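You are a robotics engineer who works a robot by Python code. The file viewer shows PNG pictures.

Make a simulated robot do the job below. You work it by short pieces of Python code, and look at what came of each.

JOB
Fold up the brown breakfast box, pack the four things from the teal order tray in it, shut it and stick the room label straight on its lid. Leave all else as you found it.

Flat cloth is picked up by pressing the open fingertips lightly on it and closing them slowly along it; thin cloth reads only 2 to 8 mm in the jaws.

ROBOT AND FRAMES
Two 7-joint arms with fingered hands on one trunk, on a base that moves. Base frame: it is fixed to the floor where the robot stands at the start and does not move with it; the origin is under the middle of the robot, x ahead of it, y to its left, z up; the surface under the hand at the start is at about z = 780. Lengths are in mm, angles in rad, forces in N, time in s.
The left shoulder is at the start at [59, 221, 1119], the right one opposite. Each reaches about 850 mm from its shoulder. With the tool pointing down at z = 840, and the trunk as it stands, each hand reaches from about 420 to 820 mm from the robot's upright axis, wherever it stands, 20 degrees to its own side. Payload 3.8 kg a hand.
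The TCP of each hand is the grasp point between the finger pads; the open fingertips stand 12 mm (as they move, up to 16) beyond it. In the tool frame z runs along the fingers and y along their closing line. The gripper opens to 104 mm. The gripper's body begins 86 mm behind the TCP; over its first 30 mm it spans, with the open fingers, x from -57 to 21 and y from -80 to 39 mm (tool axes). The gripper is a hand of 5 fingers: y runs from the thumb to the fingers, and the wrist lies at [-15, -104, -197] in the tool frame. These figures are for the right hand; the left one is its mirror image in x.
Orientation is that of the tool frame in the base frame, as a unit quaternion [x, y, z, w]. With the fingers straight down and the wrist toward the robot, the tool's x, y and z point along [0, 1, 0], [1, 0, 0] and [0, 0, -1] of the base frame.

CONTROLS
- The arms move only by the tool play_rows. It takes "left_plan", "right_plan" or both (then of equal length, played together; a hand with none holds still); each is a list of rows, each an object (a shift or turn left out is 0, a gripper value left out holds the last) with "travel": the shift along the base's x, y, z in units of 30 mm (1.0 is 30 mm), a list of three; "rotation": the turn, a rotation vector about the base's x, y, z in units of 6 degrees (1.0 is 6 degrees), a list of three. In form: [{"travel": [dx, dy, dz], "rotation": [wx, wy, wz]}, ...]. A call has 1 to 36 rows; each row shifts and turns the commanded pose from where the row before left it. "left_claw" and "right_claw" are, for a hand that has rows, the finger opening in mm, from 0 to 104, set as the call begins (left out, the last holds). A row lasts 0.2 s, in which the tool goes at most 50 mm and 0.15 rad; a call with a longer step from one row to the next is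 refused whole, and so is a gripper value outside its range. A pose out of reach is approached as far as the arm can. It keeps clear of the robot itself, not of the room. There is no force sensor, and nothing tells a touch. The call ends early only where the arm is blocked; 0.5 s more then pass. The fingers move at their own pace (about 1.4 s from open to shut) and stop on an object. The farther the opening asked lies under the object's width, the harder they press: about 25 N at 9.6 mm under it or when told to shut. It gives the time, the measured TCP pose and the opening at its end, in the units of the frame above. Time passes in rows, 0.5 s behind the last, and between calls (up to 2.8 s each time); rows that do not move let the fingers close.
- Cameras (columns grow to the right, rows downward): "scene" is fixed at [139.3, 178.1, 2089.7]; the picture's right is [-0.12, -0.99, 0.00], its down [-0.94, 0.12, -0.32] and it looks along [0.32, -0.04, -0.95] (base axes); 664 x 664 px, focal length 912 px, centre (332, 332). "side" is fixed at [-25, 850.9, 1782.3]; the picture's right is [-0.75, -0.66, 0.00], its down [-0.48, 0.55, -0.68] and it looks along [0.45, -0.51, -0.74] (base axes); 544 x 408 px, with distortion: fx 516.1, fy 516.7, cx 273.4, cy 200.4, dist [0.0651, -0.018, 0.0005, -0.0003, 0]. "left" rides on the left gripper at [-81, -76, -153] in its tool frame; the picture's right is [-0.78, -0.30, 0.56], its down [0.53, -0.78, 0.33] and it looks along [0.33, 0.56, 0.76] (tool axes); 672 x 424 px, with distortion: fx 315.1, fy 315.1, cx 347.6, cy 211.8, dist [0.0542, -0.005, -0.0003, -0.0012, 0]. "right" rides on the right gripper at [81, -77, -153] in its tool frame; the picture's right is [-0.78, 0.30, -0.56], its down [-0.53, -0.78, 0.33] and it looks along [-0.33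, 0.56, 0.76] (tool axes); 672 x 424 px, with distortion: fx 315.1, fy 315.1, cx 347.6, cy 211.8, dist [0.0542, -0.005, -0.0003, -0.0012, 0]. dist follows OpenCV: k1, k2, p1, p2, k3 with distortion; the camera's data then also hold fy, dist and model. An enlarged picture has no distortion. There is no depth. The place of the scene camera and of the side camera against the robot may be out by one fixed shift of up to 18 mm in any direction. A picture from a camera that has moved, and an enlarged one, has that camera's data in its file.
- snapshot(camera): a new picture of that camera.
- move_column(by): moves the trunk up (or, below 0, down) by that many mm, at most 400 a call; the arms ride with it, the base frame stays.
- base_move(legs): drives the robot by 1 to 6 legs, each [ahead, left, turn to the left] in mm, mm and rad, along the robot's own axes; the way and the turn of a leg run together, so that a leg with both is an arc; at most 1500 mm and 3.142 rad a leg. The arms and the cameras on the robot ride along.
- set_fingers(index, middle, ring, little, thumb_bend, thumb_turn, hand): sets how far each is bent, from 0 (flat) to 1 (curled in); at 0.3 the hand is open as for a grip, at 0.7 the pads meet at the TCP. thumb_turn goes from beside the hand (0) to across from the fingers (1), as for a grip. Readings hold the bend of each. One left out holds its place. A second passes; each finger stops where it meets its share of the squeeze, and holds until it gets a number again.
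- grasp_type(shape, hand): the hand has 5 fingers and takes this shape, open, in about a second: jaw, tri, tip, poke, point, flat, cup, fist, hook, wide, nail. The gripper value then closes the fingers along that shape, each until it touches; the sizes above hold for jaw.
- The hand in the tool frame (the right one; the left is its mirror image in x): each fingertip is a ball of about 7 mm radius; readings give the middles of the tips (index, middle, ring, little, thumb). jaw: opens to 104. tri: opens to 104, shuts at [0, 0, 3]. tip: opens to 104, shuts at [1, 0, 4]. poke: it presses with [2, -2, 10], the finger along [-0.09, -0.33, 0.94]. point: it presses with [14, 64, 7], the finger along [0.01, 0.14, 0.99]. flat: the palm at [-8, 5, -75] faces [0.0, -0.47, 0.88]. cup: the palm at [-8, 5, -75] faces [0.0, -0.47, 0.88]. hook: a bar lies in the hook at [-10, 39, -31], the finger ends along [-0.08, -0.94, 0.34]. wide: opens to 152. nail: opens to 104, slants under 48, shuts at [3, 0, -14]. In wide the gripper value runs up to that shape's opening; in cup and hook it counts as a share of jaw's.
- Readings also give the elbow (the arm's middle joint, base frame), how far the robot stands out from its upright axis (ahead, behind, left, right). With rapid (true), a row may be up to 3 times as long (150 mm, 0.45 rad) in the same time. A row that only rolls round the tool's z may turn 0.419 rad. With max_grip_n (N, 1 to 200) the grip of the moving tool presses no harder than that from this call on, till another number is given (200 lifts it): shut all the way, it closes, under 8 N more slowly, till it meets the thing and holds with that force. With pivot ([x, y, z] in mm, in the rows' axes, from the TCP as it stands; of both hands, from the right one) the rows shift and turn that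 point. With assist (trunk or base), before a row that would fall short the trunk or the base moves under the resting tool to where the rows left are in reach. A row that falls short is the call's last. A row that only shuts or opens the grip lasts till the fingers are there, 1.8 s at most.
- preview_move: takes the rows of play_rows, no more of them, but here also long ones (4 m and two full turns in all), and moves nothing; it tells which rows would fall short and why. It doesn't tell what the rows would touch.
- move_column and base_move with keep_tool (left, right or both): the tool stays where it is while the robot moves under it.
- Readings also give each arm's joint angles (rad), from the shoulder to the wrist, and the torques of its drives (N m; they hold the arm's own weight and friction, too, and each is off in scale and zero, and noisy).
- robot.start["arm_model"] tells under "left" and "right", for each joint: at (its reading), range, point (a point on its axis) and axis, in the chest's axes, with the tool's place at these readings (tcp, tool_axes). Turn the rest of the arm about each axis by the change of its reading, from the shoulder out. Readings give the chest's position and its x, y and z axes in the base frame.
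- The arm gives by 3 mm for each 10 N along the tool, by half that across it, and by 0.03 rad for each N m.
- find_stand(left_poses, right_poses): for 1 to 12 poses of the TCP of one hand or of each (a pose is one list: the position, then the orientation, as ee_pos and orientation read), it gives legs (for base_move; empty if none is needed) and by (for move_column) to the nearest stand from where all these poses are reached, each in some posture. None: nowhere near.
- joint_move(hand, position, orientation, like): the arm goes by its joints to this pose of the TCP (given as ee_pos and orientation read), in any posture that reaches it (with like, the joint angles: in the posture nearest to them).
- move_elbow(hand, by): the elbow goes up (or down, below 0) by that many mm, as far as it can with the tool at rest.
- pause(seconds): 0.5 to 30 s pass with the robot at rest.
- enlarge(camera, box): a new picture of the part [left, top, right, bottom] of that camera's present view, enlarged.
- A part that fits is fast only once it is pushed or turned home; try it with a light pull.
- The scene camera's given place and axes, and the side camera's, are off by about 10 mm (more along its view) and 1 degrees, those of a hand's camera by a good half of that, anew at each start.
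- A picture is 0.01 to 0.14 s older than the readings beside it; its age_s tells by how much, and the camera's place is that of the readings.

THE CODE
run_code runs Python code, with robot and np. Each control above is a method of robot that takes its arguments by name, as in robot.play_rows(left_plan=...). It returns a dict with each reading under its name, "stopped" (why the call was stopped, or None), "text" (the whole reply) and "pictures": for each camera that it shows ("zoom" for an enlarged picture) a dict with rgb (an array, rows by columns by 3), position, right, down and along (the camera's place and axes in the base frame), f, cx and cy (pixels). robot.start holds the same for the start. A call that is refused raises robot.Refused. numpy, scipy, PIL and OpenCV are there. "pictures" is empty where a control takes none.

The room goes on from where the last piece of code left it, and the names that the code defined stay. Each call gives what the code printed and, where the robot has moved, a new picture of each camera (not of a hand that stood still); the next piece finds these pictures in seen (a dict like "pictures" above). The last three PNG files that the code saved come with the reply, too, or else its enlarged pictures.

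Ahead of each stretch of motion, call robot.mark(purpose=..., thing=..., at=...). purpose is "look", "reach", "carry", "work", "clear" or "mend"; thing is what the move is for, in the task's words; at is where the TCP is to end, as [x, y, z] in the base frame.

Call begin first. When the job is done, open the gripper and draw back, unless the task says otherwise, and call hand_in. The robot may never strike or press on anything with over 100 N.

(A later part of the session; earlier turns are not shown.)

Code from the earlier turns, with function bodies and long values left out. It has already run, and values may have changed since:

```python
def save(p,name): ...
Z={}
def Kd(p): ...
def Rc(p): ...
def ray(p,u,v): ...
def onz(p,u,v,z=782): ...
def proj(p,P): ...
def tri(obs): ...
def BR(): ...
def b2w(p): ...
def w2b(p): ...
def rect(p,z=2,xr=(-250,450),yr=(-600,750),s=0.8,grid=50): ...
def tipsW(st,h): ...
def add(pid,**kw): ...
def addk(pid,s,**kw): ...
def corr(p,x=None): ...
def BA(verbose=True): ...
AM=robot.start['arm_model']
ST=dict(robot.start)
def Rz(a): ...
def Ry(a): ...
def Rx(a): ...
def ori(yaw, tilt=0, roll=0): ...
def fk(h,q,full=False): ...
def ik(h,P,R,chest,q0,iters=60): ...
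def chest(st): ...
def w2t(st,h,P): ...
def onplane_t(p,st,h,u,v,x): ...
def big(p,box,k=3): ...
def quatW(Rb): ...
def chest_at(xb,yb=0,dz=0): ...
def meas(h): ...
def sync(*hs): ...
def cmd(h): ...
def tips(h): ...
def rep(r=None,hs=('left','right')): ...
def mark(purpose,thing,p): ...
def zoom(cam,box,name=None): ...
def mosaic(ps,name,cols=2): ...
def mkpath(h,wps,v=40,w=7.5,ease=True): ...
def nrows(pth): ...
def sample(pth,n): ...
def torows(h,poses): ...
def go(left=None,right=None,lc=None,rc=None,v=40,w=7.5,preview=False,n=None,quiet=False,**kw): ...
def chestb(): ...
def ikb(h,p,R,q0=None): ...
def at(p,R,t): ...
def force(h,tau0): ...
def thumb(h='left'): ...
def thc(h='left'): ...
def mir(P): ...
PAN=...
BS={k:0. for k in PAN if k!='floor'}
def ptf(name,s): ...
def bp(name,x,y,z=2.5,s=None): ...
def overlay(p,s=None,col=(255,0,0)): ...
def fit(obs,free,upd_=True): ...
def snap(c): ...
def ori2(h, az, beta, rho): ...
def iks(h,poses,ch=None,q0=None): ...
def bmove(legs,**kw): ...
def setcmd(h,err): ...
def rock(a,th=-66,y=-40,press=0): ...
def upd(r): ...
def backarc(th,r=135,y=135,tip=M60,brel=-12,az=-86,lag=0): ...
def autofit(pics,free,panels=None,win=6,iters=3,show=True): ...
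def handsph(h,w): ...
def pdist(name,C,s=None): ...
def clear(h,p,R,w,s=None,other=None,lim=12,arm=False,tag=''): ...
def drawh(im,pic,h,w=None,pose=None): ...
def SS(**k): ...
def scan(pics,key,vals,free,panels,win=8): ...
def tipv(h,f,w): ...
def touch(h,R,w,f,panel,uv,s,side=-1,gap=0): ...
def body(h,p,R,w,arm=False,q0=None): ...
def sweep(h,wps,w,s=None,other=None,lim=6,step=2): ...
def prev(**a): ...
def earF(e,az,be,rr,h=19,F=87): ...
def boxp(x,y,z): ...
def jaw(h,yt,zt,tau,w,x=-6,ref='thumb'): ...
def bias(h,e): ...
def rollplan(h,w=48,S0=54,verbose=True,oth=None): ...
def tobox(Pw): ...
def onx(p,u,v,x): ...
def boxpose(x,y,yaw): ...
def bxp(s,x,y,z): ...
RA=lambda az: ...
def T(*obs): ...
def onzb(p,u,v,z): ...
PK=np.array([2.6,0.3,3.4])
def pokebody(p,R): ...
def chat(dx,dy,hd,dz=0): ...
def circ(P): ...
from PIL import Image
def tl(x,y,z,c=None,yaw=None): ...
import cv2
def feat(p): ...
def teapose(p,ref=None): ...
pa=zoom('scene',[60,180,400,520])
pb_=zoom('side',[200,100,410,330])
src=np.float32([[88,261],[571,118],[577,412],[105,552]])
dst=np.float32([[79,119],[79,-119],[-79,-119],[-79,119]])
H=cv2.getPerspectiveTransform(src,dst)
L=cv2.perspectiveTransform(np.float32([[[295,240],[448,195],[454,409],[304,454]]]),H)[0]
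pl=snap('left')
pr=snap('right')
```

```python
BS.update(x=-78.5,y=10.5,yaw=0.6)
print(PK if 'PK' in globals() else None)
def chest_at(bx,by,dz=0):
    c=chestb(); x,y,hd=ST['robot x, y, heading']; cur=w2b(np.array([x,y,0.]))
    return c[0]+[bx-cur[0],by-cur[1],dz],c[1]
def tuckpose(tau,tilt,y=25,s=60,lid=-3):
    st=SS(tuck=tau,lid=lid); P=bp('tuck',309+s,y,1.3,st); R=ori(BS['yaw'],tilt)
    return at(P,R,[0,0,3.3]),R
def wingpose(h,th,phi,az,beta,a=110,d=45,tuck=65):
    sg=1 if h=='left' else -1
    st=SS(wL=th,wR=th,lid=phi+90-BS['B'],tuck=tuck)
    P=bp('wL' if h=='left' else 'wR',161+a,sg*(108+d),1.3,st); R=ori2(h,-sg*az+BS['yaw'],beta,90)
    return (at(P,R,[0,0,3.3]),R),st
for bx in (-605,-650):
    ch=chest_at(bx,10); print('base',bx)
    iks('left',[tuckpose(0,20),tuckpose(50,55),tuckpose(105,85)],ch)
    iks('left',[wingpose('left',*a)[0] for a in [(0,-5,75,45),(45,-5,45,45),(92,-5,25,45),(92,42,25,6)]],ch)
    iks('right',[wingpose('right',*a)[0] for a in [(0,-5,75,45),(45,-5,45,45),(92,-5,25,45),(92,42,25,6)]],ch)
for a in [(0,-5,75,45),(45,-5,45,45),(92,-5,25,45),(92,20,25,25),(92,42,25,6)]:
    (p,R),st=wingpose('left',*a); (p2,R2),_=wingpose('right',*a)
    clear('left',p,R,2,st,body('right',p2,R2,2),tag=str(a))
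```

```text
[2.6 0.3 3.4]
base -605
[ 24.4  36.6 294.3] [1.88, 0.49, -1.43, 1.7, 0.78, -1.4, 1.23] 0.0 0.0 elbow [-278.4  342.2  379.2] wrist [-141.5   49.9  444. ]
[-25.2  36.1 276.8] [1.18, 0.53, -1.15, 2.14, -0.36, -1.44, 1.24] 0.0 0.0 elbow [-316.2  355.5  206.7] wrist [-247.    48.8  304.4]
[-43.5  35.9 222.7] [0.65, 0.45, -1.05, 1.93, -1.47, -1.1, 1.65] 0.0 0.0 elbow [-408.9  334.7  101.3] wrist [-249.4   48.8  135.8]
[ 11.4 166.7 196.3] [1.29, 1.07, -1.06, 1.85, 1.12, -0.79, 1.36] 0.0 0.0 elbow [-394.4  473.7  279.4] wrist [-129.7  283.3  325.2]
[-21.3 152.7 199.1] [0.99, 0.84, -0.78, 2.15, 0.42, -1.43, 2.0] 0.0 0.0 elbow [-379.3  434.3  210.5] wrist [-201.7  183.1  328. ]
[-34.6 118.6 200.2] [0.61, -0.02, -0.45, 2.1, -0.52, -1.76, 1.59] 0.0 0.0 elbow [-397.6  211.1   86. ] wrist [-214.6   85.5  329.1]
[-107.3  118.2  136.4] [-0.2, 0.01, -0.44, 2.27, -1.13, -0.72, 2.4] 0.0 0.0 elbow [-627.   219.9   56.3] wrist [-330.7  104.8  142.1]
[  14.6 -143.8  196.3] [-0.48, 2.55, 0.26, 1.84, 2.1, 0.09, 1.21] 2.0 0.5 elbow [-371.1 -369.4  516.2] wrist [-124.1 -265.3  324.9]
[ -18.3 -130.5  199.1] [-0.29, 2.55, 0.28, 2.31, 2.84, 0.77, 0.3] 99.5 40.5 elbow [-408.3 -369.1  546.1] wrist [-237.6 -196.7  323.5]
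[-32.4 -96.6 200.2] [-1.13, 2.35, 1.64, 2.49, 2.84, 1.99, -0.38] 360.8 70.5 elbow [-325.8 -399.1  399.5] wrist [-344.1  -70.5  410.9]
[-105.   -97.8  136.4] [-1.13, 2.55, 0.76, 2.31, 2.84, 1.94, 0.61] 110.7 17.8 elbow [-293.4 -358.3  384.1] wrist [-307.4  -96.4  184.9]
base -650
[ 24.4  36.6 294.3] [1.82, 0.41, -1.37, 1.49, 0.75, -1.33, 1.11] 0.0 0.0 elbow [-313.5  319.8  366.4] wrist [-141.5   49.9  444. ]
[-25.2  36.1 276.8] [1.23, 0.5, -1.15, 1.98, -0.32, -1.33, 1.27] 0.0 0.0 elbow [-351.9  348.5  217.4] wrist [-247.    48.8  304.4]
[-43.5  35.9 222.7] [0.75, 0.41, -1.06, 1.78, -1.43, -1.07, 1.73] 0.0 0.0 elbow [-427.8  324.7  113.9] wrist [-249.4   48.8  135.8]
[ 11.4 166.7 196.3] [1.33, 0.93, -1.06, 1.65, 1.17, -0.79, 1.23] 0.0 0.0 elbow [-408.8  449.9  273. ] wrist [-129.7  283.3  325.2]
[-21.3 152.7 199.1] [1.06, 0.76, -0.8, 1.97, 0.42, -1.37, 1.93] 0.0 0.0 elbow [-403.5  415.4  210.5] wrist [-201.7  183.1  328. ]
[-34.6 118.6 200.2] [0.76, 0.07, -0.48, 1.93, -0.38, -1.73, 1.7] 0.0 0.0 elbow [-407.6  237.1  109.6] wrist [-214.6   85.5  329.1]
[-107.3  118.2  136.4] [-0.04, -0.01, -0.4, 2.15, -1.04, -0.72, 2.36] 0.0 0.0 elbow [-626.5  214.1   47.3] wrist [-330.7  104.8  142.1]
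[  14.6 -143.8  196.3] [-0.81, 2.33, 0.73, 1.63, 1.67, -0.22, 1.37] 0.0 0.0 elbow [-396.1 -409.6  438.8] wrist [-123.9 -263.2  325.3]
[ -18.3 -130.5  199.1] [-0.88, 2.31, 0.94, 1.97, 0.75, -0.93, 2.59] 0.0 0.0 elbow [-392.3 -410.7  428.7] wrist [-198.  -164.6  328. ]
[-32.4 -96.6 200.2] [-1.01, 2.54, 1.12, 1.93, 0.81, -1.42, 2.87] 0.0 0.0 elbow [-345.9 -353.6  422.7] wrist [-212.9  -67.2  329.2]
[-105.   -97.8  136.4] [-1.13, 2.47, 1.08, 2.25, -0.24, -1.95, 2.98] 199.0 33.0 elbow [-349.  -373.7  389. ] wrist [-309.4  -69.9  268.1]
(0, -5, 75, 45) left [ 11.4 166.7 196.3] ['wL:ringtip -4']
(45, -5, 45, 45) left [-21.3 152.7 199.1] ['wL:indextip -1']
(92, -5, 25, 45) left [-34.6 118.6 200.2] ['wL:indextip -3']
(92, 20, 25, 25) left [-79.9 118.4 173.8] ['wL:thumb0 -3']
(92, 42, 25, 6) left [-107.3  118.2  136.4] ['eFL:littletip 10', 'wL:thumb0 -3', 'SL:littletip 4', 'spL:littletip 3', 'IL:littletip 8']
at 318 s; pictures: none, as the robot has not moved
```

```python
print(ST['right_joint angles'],w2b(ST['right_elbow']),cmd('right')[0]); print(ST['left_joint angles'],w2b(ST['left_elbow']))
ch=chest_at(-630,10)
qn=[1.3,1.0,-1.06,1.8,1.1,-0.8,1.3]
iks('right',[wingpose('right',*a)[0] for a in [(0,-5,75,45),(45,-5,45,45),(92,-5,25,45),(92,42,25,6)]],ch,qn)
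def pokeat(P,R): return at(P,R,PK),R
for yw,tl_ in [(60,20),(80,15),(90,10)]:
    pk=pokeat(boxp(0,-114,84+7),ori(yw,tl_))
    print(yw,tl_); iks('right',[pk],ch,qn); iks('right',[pk],ch)
    N,C,r_=pokebody(*pk)
    for tt in [(0,20),(50,55),(105,85)]:
        clear('left',*tuckpose(*tt),2,SS(tuck=tt[0]),(N[:len(N)],C,r_),tag=str(tt))
    print({n:round(float((pdist(n,C[[i for i,a in enumerate(N) if a!='arm']])-r_[[i for i,a in enumerate(N) if a!='arm']]).min())) for n in ('wR','lid','SR')})
```

```text
[-0.302, 1.009, 0.702, 1.578, 2.306, -1.442, -1.375] [-573.9 -293.   203.6] [-186.7 -244.9  137.3]
[1.665, -0.031, -1.524, 1.539, 0.853, -1.497, 1.4] [-243.1  370.3  318.7]
[  14.6 -143.8  196.3] [1.24, 0.96, -0.97, 1.73, 1.14, -0.83, 1.24] 0.0 0.0 elbow [-396.2 -437.6  262.9] wrist [-123.9 -263.2  325.3]
[ -18.3 -130.5  199.1] [1.01, 0.78, -0.76, 2.05, 0.42, -1.39, 1.93] 0.0 0.0 elbow [-389.4 -402.5  204.6] wrist [-198.  -164.6  328.1]
[-32.4 -96.6 200.2] [0.7, 0.04, -0.46, 2.0, -0.43, -1.74, 1.65] 0.0 0.0 elbow [-399.7 -209.8   98.5] wrist [-212.9  -67.3  329.2]
[-105.   -97.8  136.4] [-0.11, -0.01, -0.4, 2.21, -1.05, -0.7, 2.35] 0.0 0.0 elbow [-625.2 -198.8   50.4] wrist [-328.6  -89.1  142.2]
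60 20
[ -75.8 -106.    94.1] [0.97, 0.95, -0.88, 1.78, 1.64, -0.77, -0.56] 0.0 0.0 elbow [-420.5 -436.9  220.9] wrist [-145.6 -257.   243.8]
[ -75.8 -106.    94.1] [0.79, 0.83, -0.62, 1.78, 1.5, -0.92, -0.57] 0.0 0.0 elbow [-427.2 -415.9  181. ] wrist [-145.6 -257.   243.8]
(0, 20) left [ 24.4  36.6 294.3] ['tuck:thumbtip -3']
(50, 55) left [-25.2  36.1 276.8] ['tuck:thumbtip -1']
(105, 85) left [-43.5  35.9 222.7] ['tuck:thumb0 -1']
{'wR': 23, 'lid': 26, 'SR': 19}
80 15
[ -74.9 -105.1   94.2] [1.03, 0.74, -0.77, 1.52, 1.75, -1.2, -0.95] 0.0 0.0 elbow [-381.3 -394.1  204.1] wrist [ -86.6 -257.3  257.7]
[ -74.9 -105.1   94.2] [0.99, 0.71, -0.7, 1.52, 1.7, -1.24, -0.94] 0.0 0.0 elbow [-382.4 -387.1  193.8] wrist [ -86.6 -257.3  257.7]
(0, 20) left [ 24.4  36.6 294.3] ['tuck:thumbtip -3']
(50, 55) left [-25.2  36.1 276.8] ['tuck:thumbtip -1']
(105, 85) left [-43.5  35.9 222.7] ['tuck:thumb0 -1']
{'wR': 22, 'lid': 22, 'SR': 19}
90 10
[ -74.7 -104.4   94.3] [1.17, 0.69, -0.89, 1.39, 1.8, -1.34, -1.07] 0.0 0.0 elbow [-355.6 -378.5  223.9] wrist [ -59.7 -241.5  270.4]
[ -74.7 -104.4   94.3] [1.15, 0.67, -0.85, 1.39, 1.77, -1.36, -1.07] 0.0 0.0 elbow [-356.1 -375.4  218.6] wrist [ -59.7 -241.5  270.4]
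(0, 20) left [ 24.4  36.6 294.3] ['tuck:thumbtip -3']
(50, 55) left [-25.2  36.1 276.8] ['tuck:thumbtip -1']
(105, 85) left [-43.5  35.9 222.7] ['tuck:thumb0 -1']
{'wR': 24, 'lid': 24, 'SR': 19}
at 318 s; pictures: none, as the robot has not moved
```

```python
mark('reach','box lid',cmd('left')[0])
r=bmove([[-39,-179,0]],keep_tool='both'); print(r.get('stopped')); print(chestb())
```

```text
base [-625.7    6.3] 0.4
left tcp [-108.6   10.1  132.3] err [ 1.4  0.1 -2.7] rot [-0.2  0.   0.3] w 47.2 q [1.64, 0.55, -1.49, 1.92, 0.9, -1.38, 1.23]
right tcp [-184.3 -246.7  135.1] err [ 2.4 -1.8 -2.2] rot [0. 0. 0.] w 0.0 q [-0.24, 1.04, 0.4, 2.03, 2.15, -0.94, -1.12]
None
(array([-608.5,    6. ,  346.4]), array([[ 1. , -0. ,  0.2],
       [ 0. ,  1. ,  0. ],
       [-0.2, -0. ,  1. ]]))
at 323 s; pictures: scene, side
```

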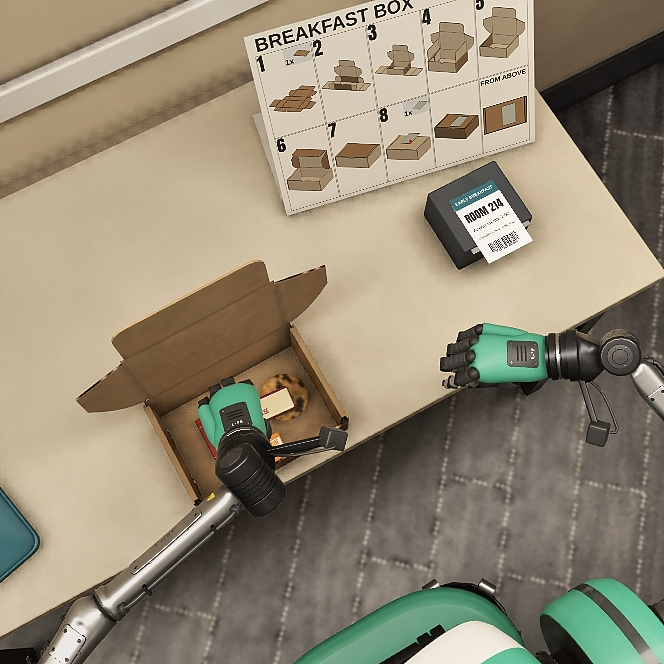

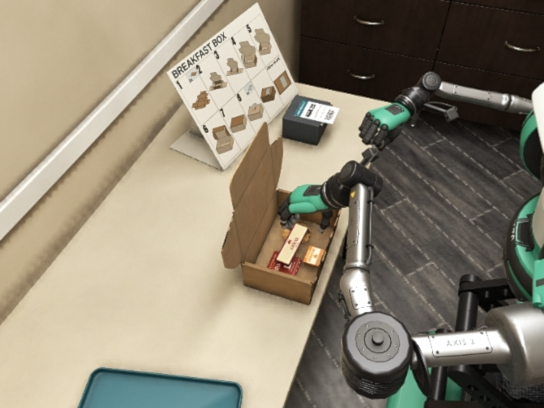

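```python
pk=pokeat(boxp(-5,-115,84+7+18),ori(60,20))
pt,Rt=tuckpose(0,20)
mark('reach','box tuck flap',pt)
wl=[((-85,22,230),ori(-5,8)),((-50,32,330),ori(0,16)),(pt+[-12,0,50],Rt,25),(pt+[-7,0,30],Rt,14)]
sweep('left',wl,44,lim=15)
print(prev(left=wl,right=[(pk[0]+[-20,-30,25],ori(60,24)),pk]))
r=go(left=wl,right=[(pk[0]+[-20,-30,25],ori(60,24)),(pk[0],pk[1],15)],lc=44)
pl=snap('left'); pr=snap('right')
Image.fromarray(overlay(pl)).resize((1344,848)).save('o1.png'); Image.fromarray(overlay(pr)).resize((1344,848)).save('o2.png')
```

```text
sweep left 11 {}
every row is in reach
True
11 rows
left tcp [ 19.3  36.3 323.7] err [ 1.9 -0.3 -0.6] rot [-0.1 -0.1  0. ] w 44.6 q [1.87, 0.44, -1.37, 1.58, 0.79, -1.39, 1.13]
right tcp [ -80.9 -110.3  111.8] err [-0.1 -3.2 -0.3] rot [ 0.4  0.1 -0.1] w 0.0 q [0.8, 0.87, -0.63, 1.82, 1.52, -0.91, -0.53]
at 325 s; pictures: scene, right, left, side, o1.png, o2.png
```

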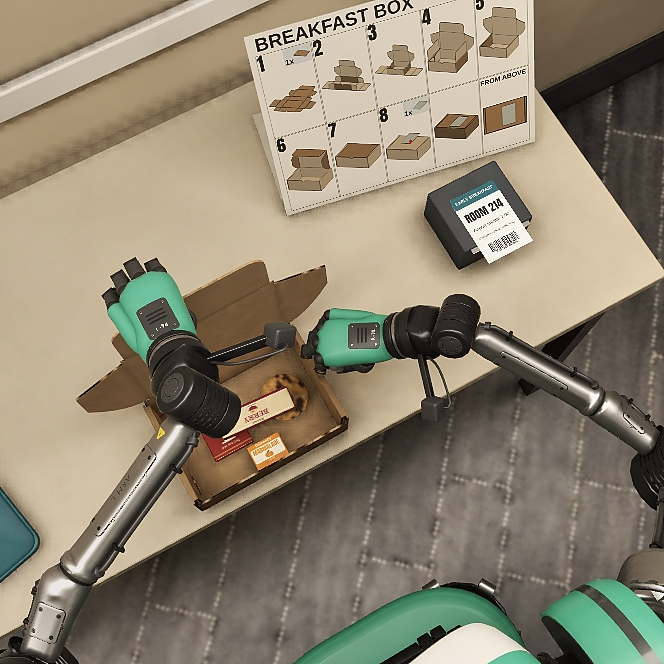

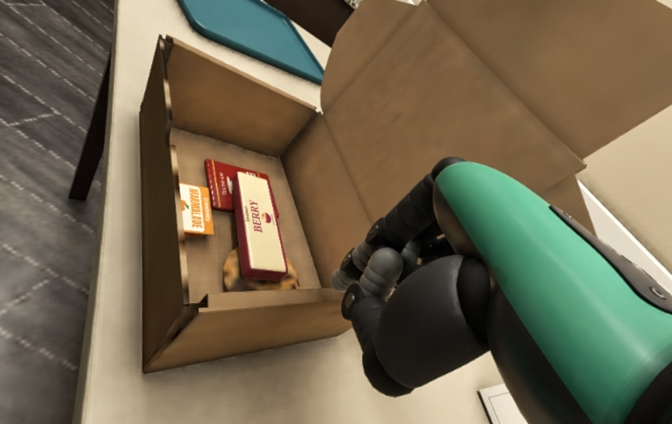

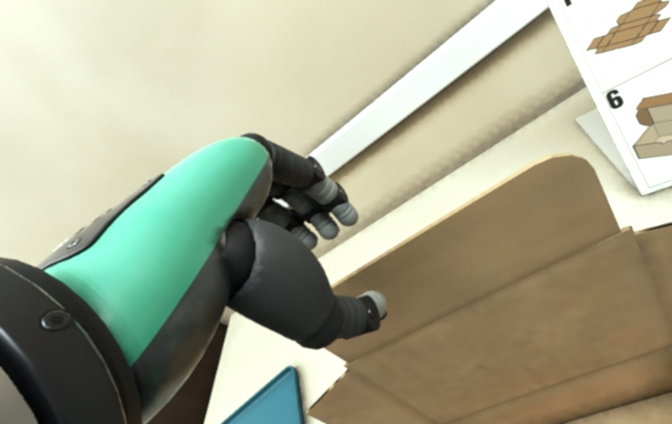

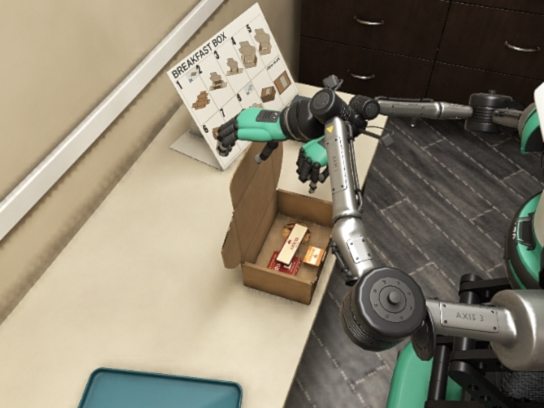

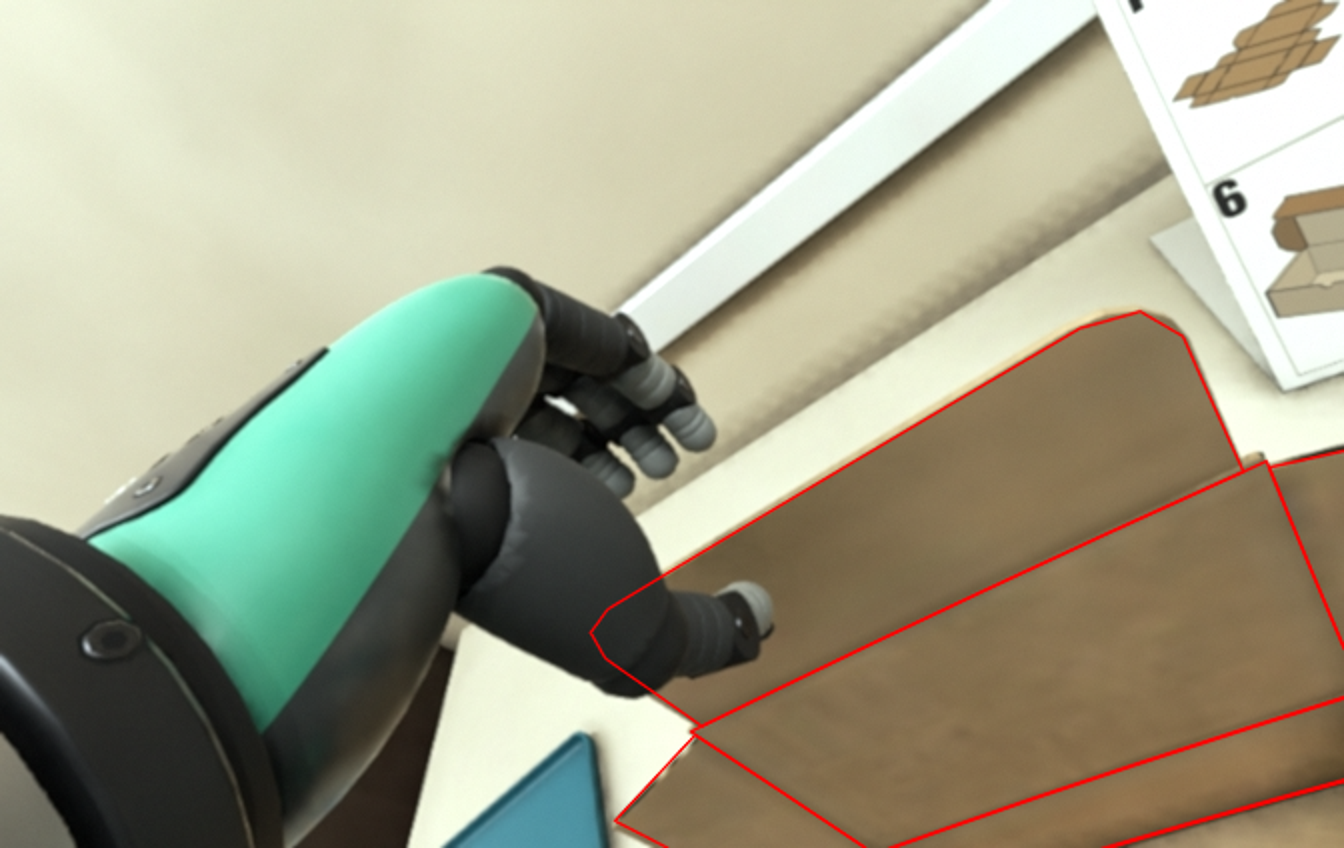

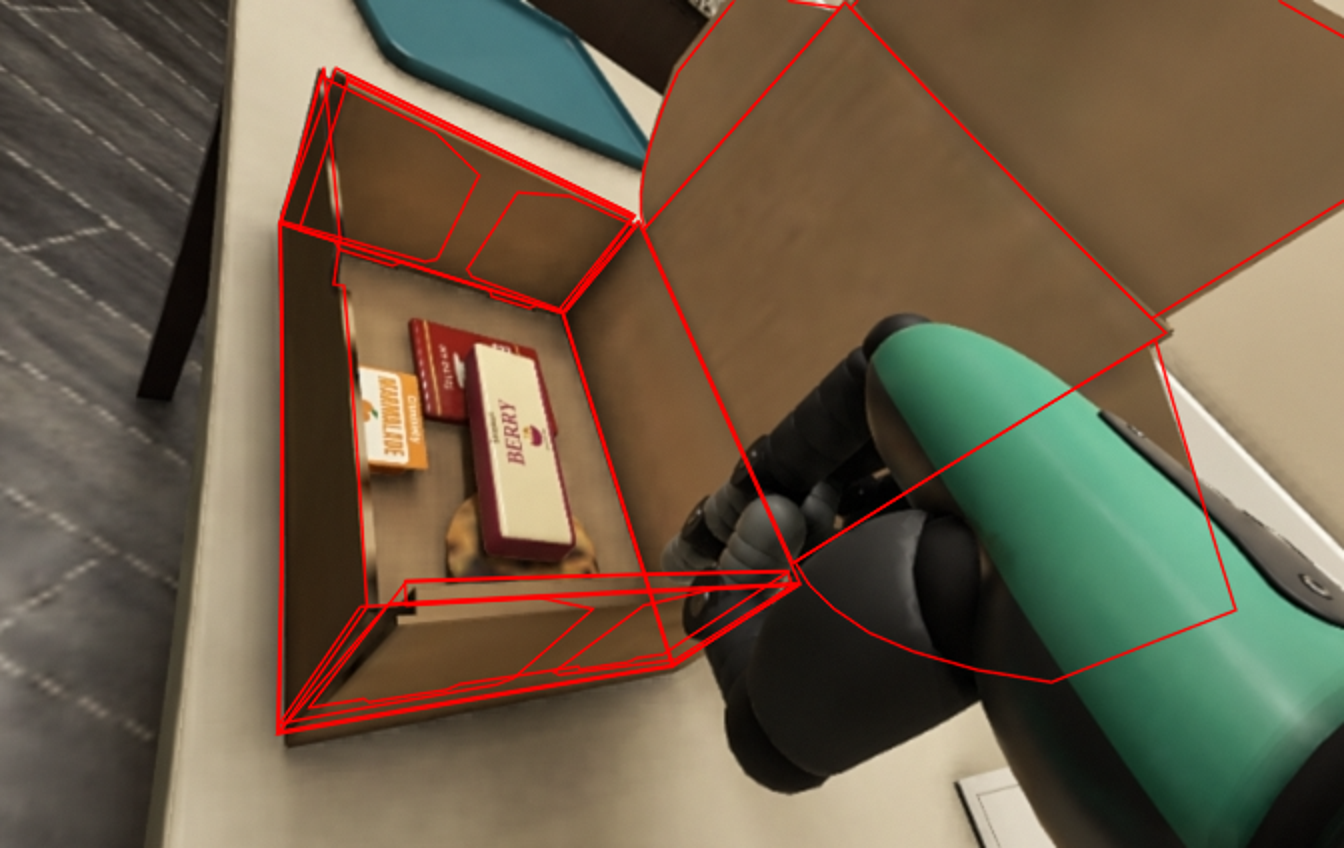

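```python
for z in (82,84,86):
    print(z,[onzb(pr,u,v,z) for u,v in [(210,294),(325,288),(210,309),(325,302)]])
print(tips('right')[0], meas('right')[0]+meas('right')[1]@PK)
Z['z1']=zoom('right',[170,260,370,360],'z1')
Z['z2']=zoom('side',[260,165,350,235],'z2')
```

```text
82 [array([-146.3, -102.8,   82. ]), array([ -72. , -100.8,   82. ]), array([-146.9, -110.4,   82. ]), array([ -75.5, -110.4,   82. ])]
84 [array([-147.2, -103.7,   84. ]), array([ -73.8, -101.8,   84. ]), array([-147.8, -111.3,   84. ]), array([ -77.3, -111.2,   84. ])]
86 [array([-148. , -104.7,   86. ]), array([ -75.7, -102.8,   86. ]), array([-148.7, -112.1,   86. ]), array([ -79.2, -112.1,   86. ])]
[ -82.3 -108.3  109. ] [ -82.4 -107.7  108.7]
at 325 s; pictures: z1.png, z2.png
```

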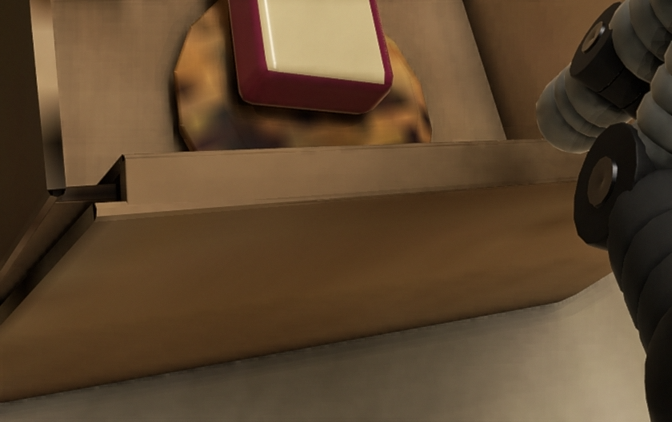

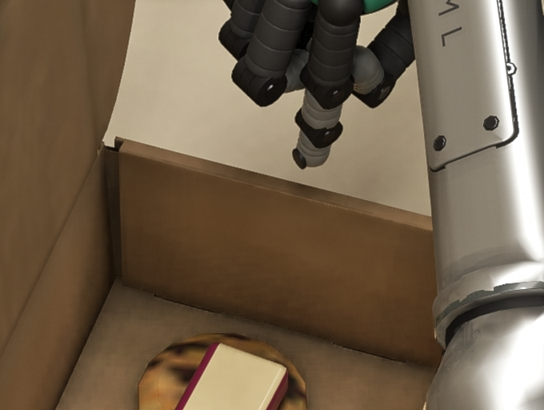

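```python
pr0=cmd('right')[0]
pt,Rt=tuckpose(0,20,s=62)
r=go(left=[(pt+[-2,0,0],Rt,8)],right=[(pr0+[0,1.5,-15],None,8),(pr0+[0,1.5,-24],None,4)])
print(tips('right')[0])
r=go(left=[(None,None)],lc=0,n=4,max_grip_n=14)
print(tips('left'))
Z['z1']=zoom('side',[200,90,380,320],'z1')
```

```text
6 rows
left tcp [ 24.9  37.3 293.7] err [ 2.3  0.7 -2.6] rot [-0.1 -0.1  0. ] w 44.6 q [1.82, 0.45, -1.39, 1.59, 0.74, -1.36, 1.16]
right tcp [ -80.9 -107.4   94.7] err [-0.2 -1.8  6.6] rot [ 0.8 -0.5 -0.3] w 0.0 q [0.77, 0.86, -0.64, 1.8, 1.52, -0.87, -0.57]
[ -82.3 -105.4   91.9]
4 rows
left tcp [ 23.8  35.5 293.5] err [ 1.2 -1.  -2.8] rot [ 0.  -0.1 -0.2] w 0.0 q [1.82, 0.45, -1.39, 1.59, 0.74, -1.35, 1.16]
[[ 27.7  30.5 292.2]
 [ 27.2  45.2 290.5]
 [ 27.2  63.4 294.3]
 [ 28.3  78.6 308.1]
 [ 13.7  35.3 286. ]]
at 330 s; pictures: scene, right, left, side, z1.png
```

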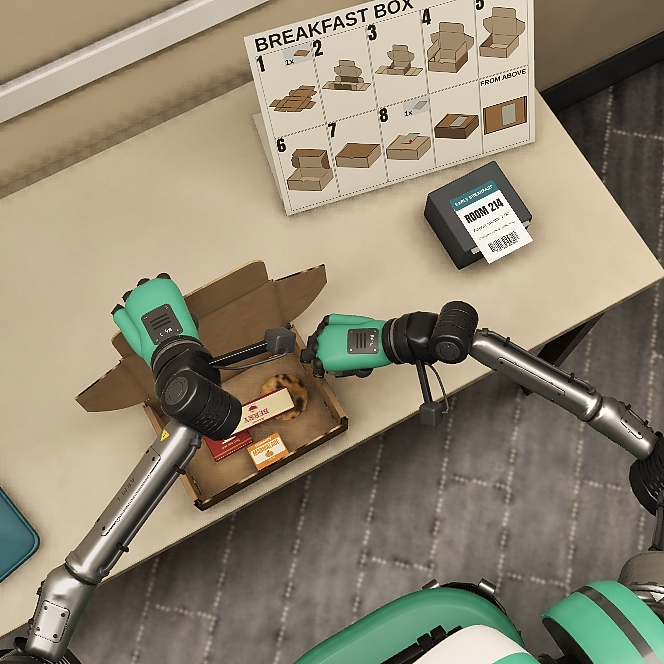

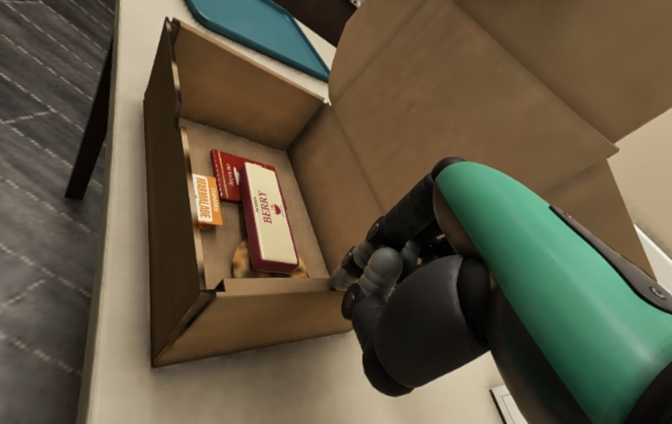

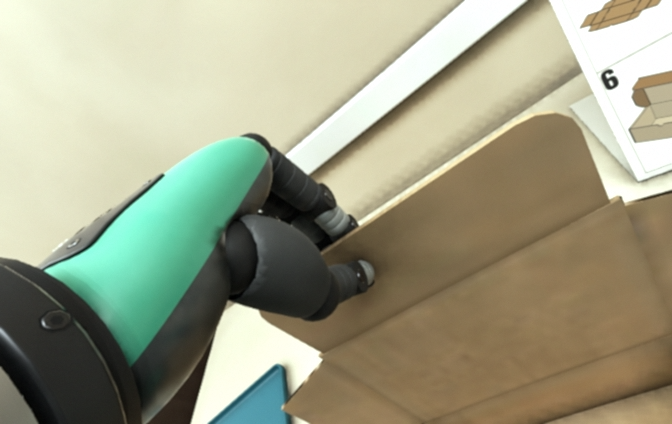

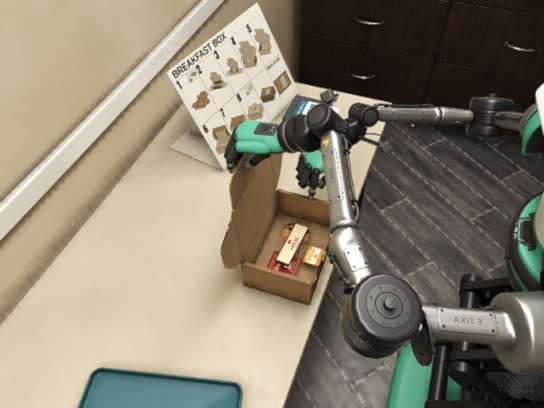

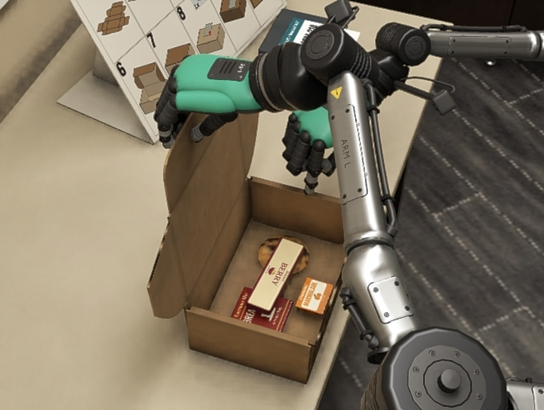

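```python
def tp_(tau,tilt): 
    p,R=tuckpose(tau,tilt,s=57,lid=-3); return (p+[-1.5,0,2],R,14)
mark('work','box tuck flap',tp_(105,85)[0])
r=go(left=[tp_(t,np.interp(t,[0,60,105],[20,58,85])) for t in (12,24,36,48,60)],w=5)
print(tips('left'))
def look(free=('tuck','lid'),pan=('tuck','wL','wR'),win=6,right=True,save_=True):
    global pa,pb_,pr
    pa=zoom('scene',[60,180,400,520]); pb_=zoom('side',[200,100,410,330])
    if free: autofit([pa,pb_],list(free),list(pan),win)
    Image.fromarray(overlay(pa)).save('o1.png'); Image.fromarray(overlay(pb_)).resize((1088,820)).save('o2.png')
BS['tuck']=60; look()
```

```text
9 rows
left tcp [-32.1  35.3 272.1] err [-0.9 -0.7  3.1] rot [-0.2 -0.6 -0.4] w 0.0 q [1.7, 0.6, -1.7, 2.07, -0.21, -1.49, 1.7]
[[-26.4  28.4 273.2]
 [-27.2  44.6 273.6]
 [-29.7  62.8 276.6]
 [-39.9  77.  284.6]
 [-34.1  35.  262.8]]
{'tuck': 54.1, 'lid': -0.7} n [33, 21] med 0.93
at 333 s; pictures: scene, left, side, o1.png, o2.png
```

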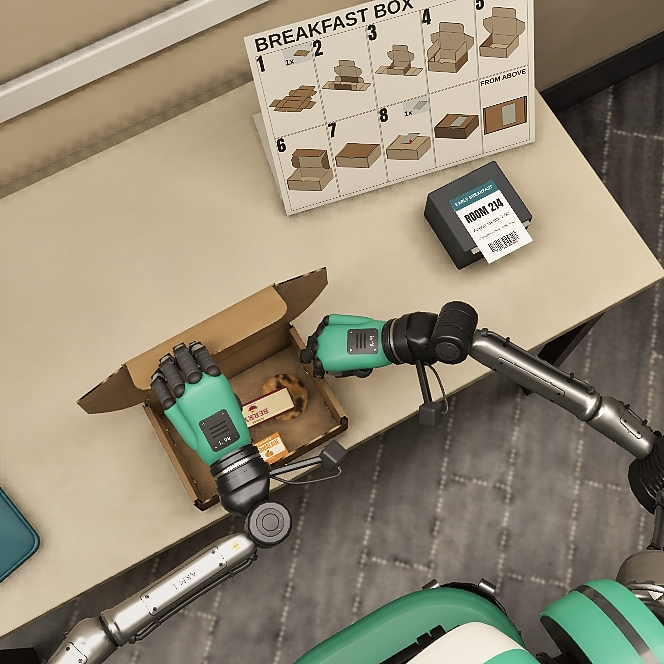

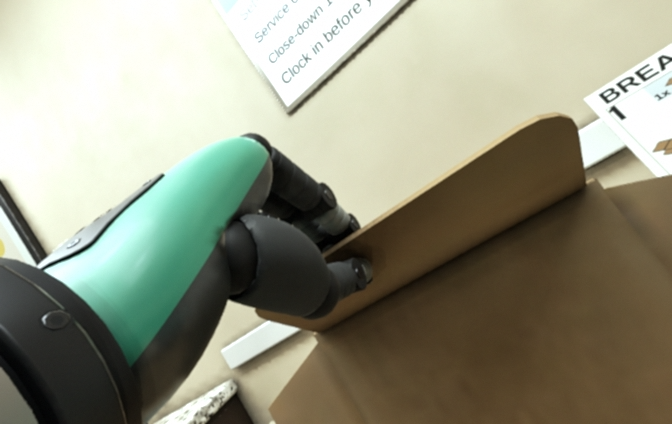

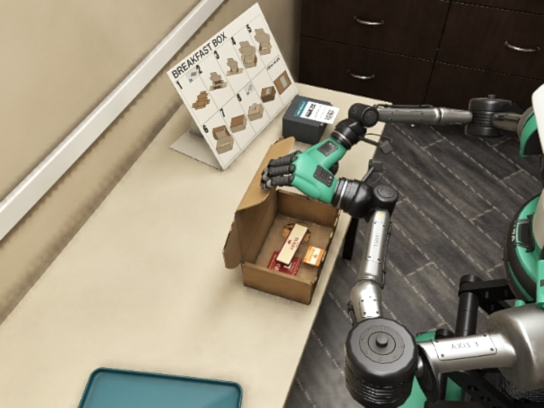

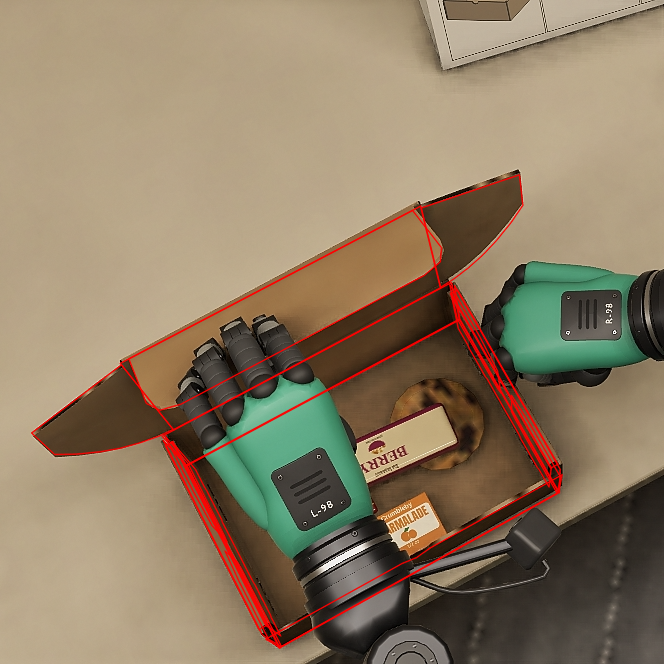

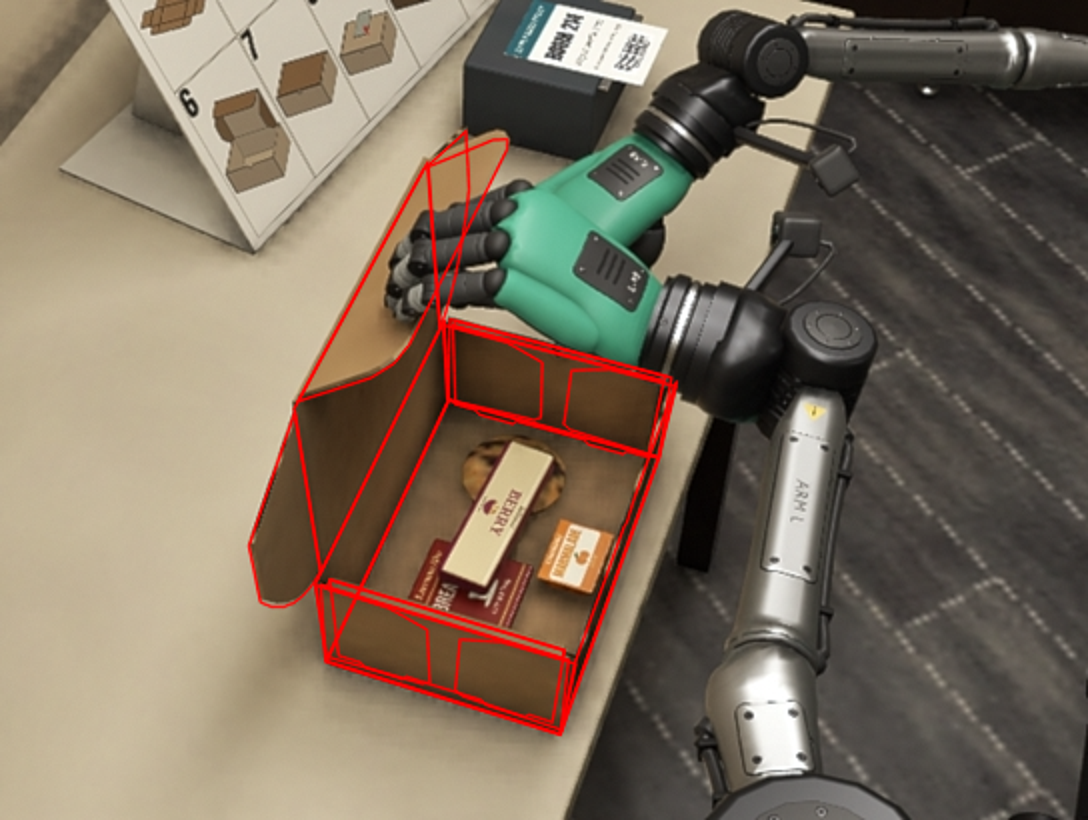

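```python
wl=[tp_(t,np.interp(t,[0,60,108],[20,58,88])) for t in (72,84,96,108)]
print(prev(left=wl))
r=go(left=wl,w=5)
print(tips('left'))
BS['tuck']=100; look()
```

```text
every row is in reach
True
7 rows
left tcp [-40.5  34.3 222.7] err [ 1.  -1.6  0.7] rot [-0.2 -0.7  0. ] w 0.0 q [1.52, 0.46, -1.97, 1.79, -0.94, -1.72, 2.0]
[[-37.3  28.4 226.3]
 [-36.9  46.6 227. ]
 [-40.8  62.5 227.2]
 [-53.3  76.  231.6]
 [-37.5  34.  213.6]]
{'tuck': 102.0, 'lid': -2.0} n [30, 27] med 0.82
at 335 s; pictures: scene, left, side, o1.png, o2.png
```

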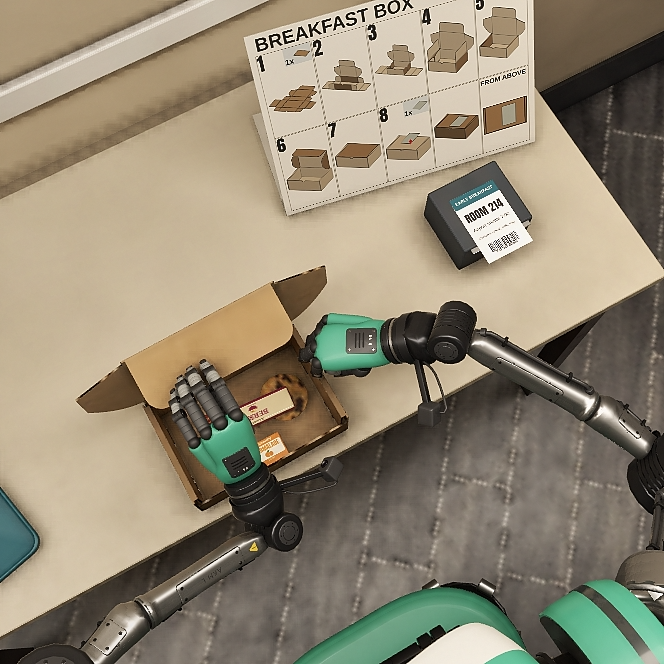

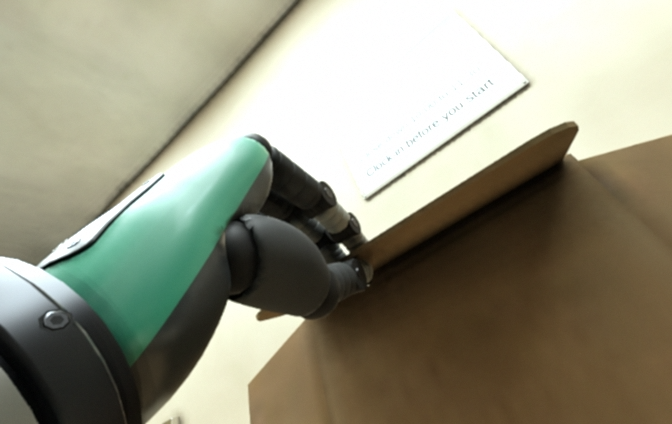

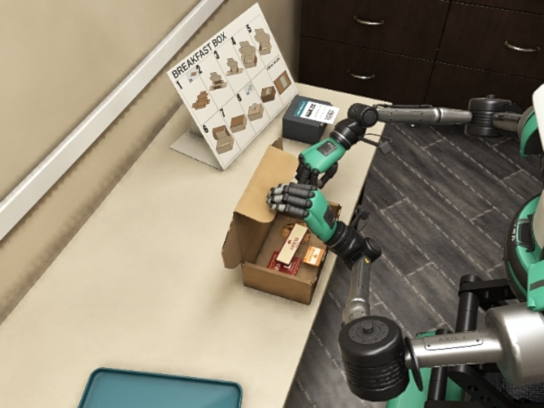

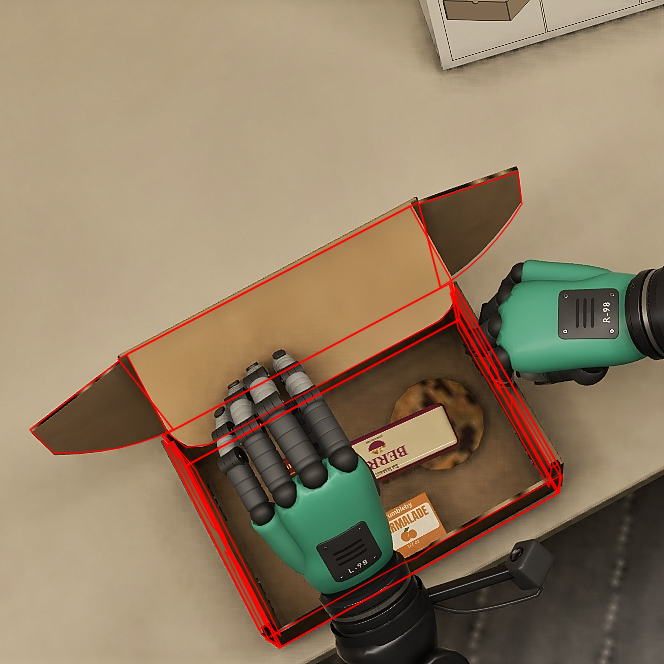

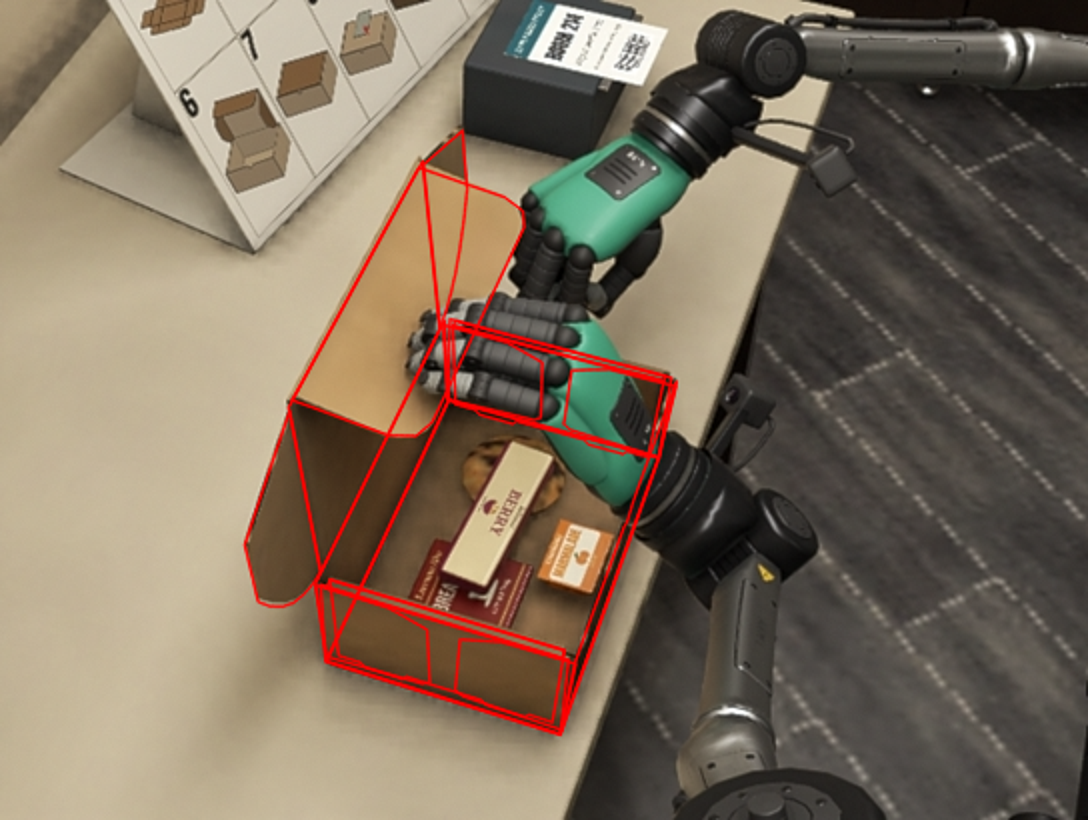

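```python
def back(pose,d): return (pose[0]-pose[1]@[0,0,d],pose[1])
BS['tuck']=65
WL0=wingpose('left',0,-5,75,45)[0]; WR0=wingpose('right',0,-5,75,45)[0]
pl0,Rl0=cmd('left'); pr0,Rr0=cmd('right')
mark('clear','box tuck flap',(-120,90,250))
go(left=[(pl0+[-3,0,8],ori(0,84),4),(pl0+[-22,0,20],ori(0,80),12)],lc=64,max_grip_n=200,quiet=True)
wl=[(pl0+[-75,40,28],ori(-12,70)),((-95,170,250),ori2('left',-55,35,55))]
wr=[(pr0+[0,-3,30],None,14),((-105,-190,190),ori(62,30))]
print(prev(left=wl,right=wr))
r=go(left=wl,right=wr)
r=upd(robot.grasp_type(shape='jaw',hand='right')); rep(r)
look(('tuck','lid'),win=10)
```

```text
every row is in reach
True
11 rows
left tcp [-94.1 168.7 248.5] err [ 0.9 -1.3 -1.5] rot [-0.2  0.2 -0. ] w 65.9 q [1.87, 1.46, -1.83, 2.31, 0.12, -0.41, 2.18]
right tcp [-104.1 -190.9  189.2] err [ 0.9 -0.9 -0.8] rot [-0.1 -0.1  0. ] w 0.0 q [0.61, 1.11, -0.3, 1.87, 1.98, -0.94, -0.82]
left tcp [-93.8 168.9 248.3] err [ 1.2 -1.1 -1.7] rot [-0.2  0.2 -0. ] w 65.9 q [1.87, 1.46, -1.83, 2.31, 0.12, -0.41, 2.18]
right tcp [-104.1 -190.8  189. ] err [ 0.9 -0.8 -1. ] rot [-0.2  0.   0.3] w 97.1 q [0.61, 1.11, -0.3, 1.87, 1.98, -0.94, -0.82]
{'tuck': 62.6, 'lid': 0.3} n [27, 21] med 1.52
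at 342 s; pictures: scene, right, left, side, o1.png, o2.png
```

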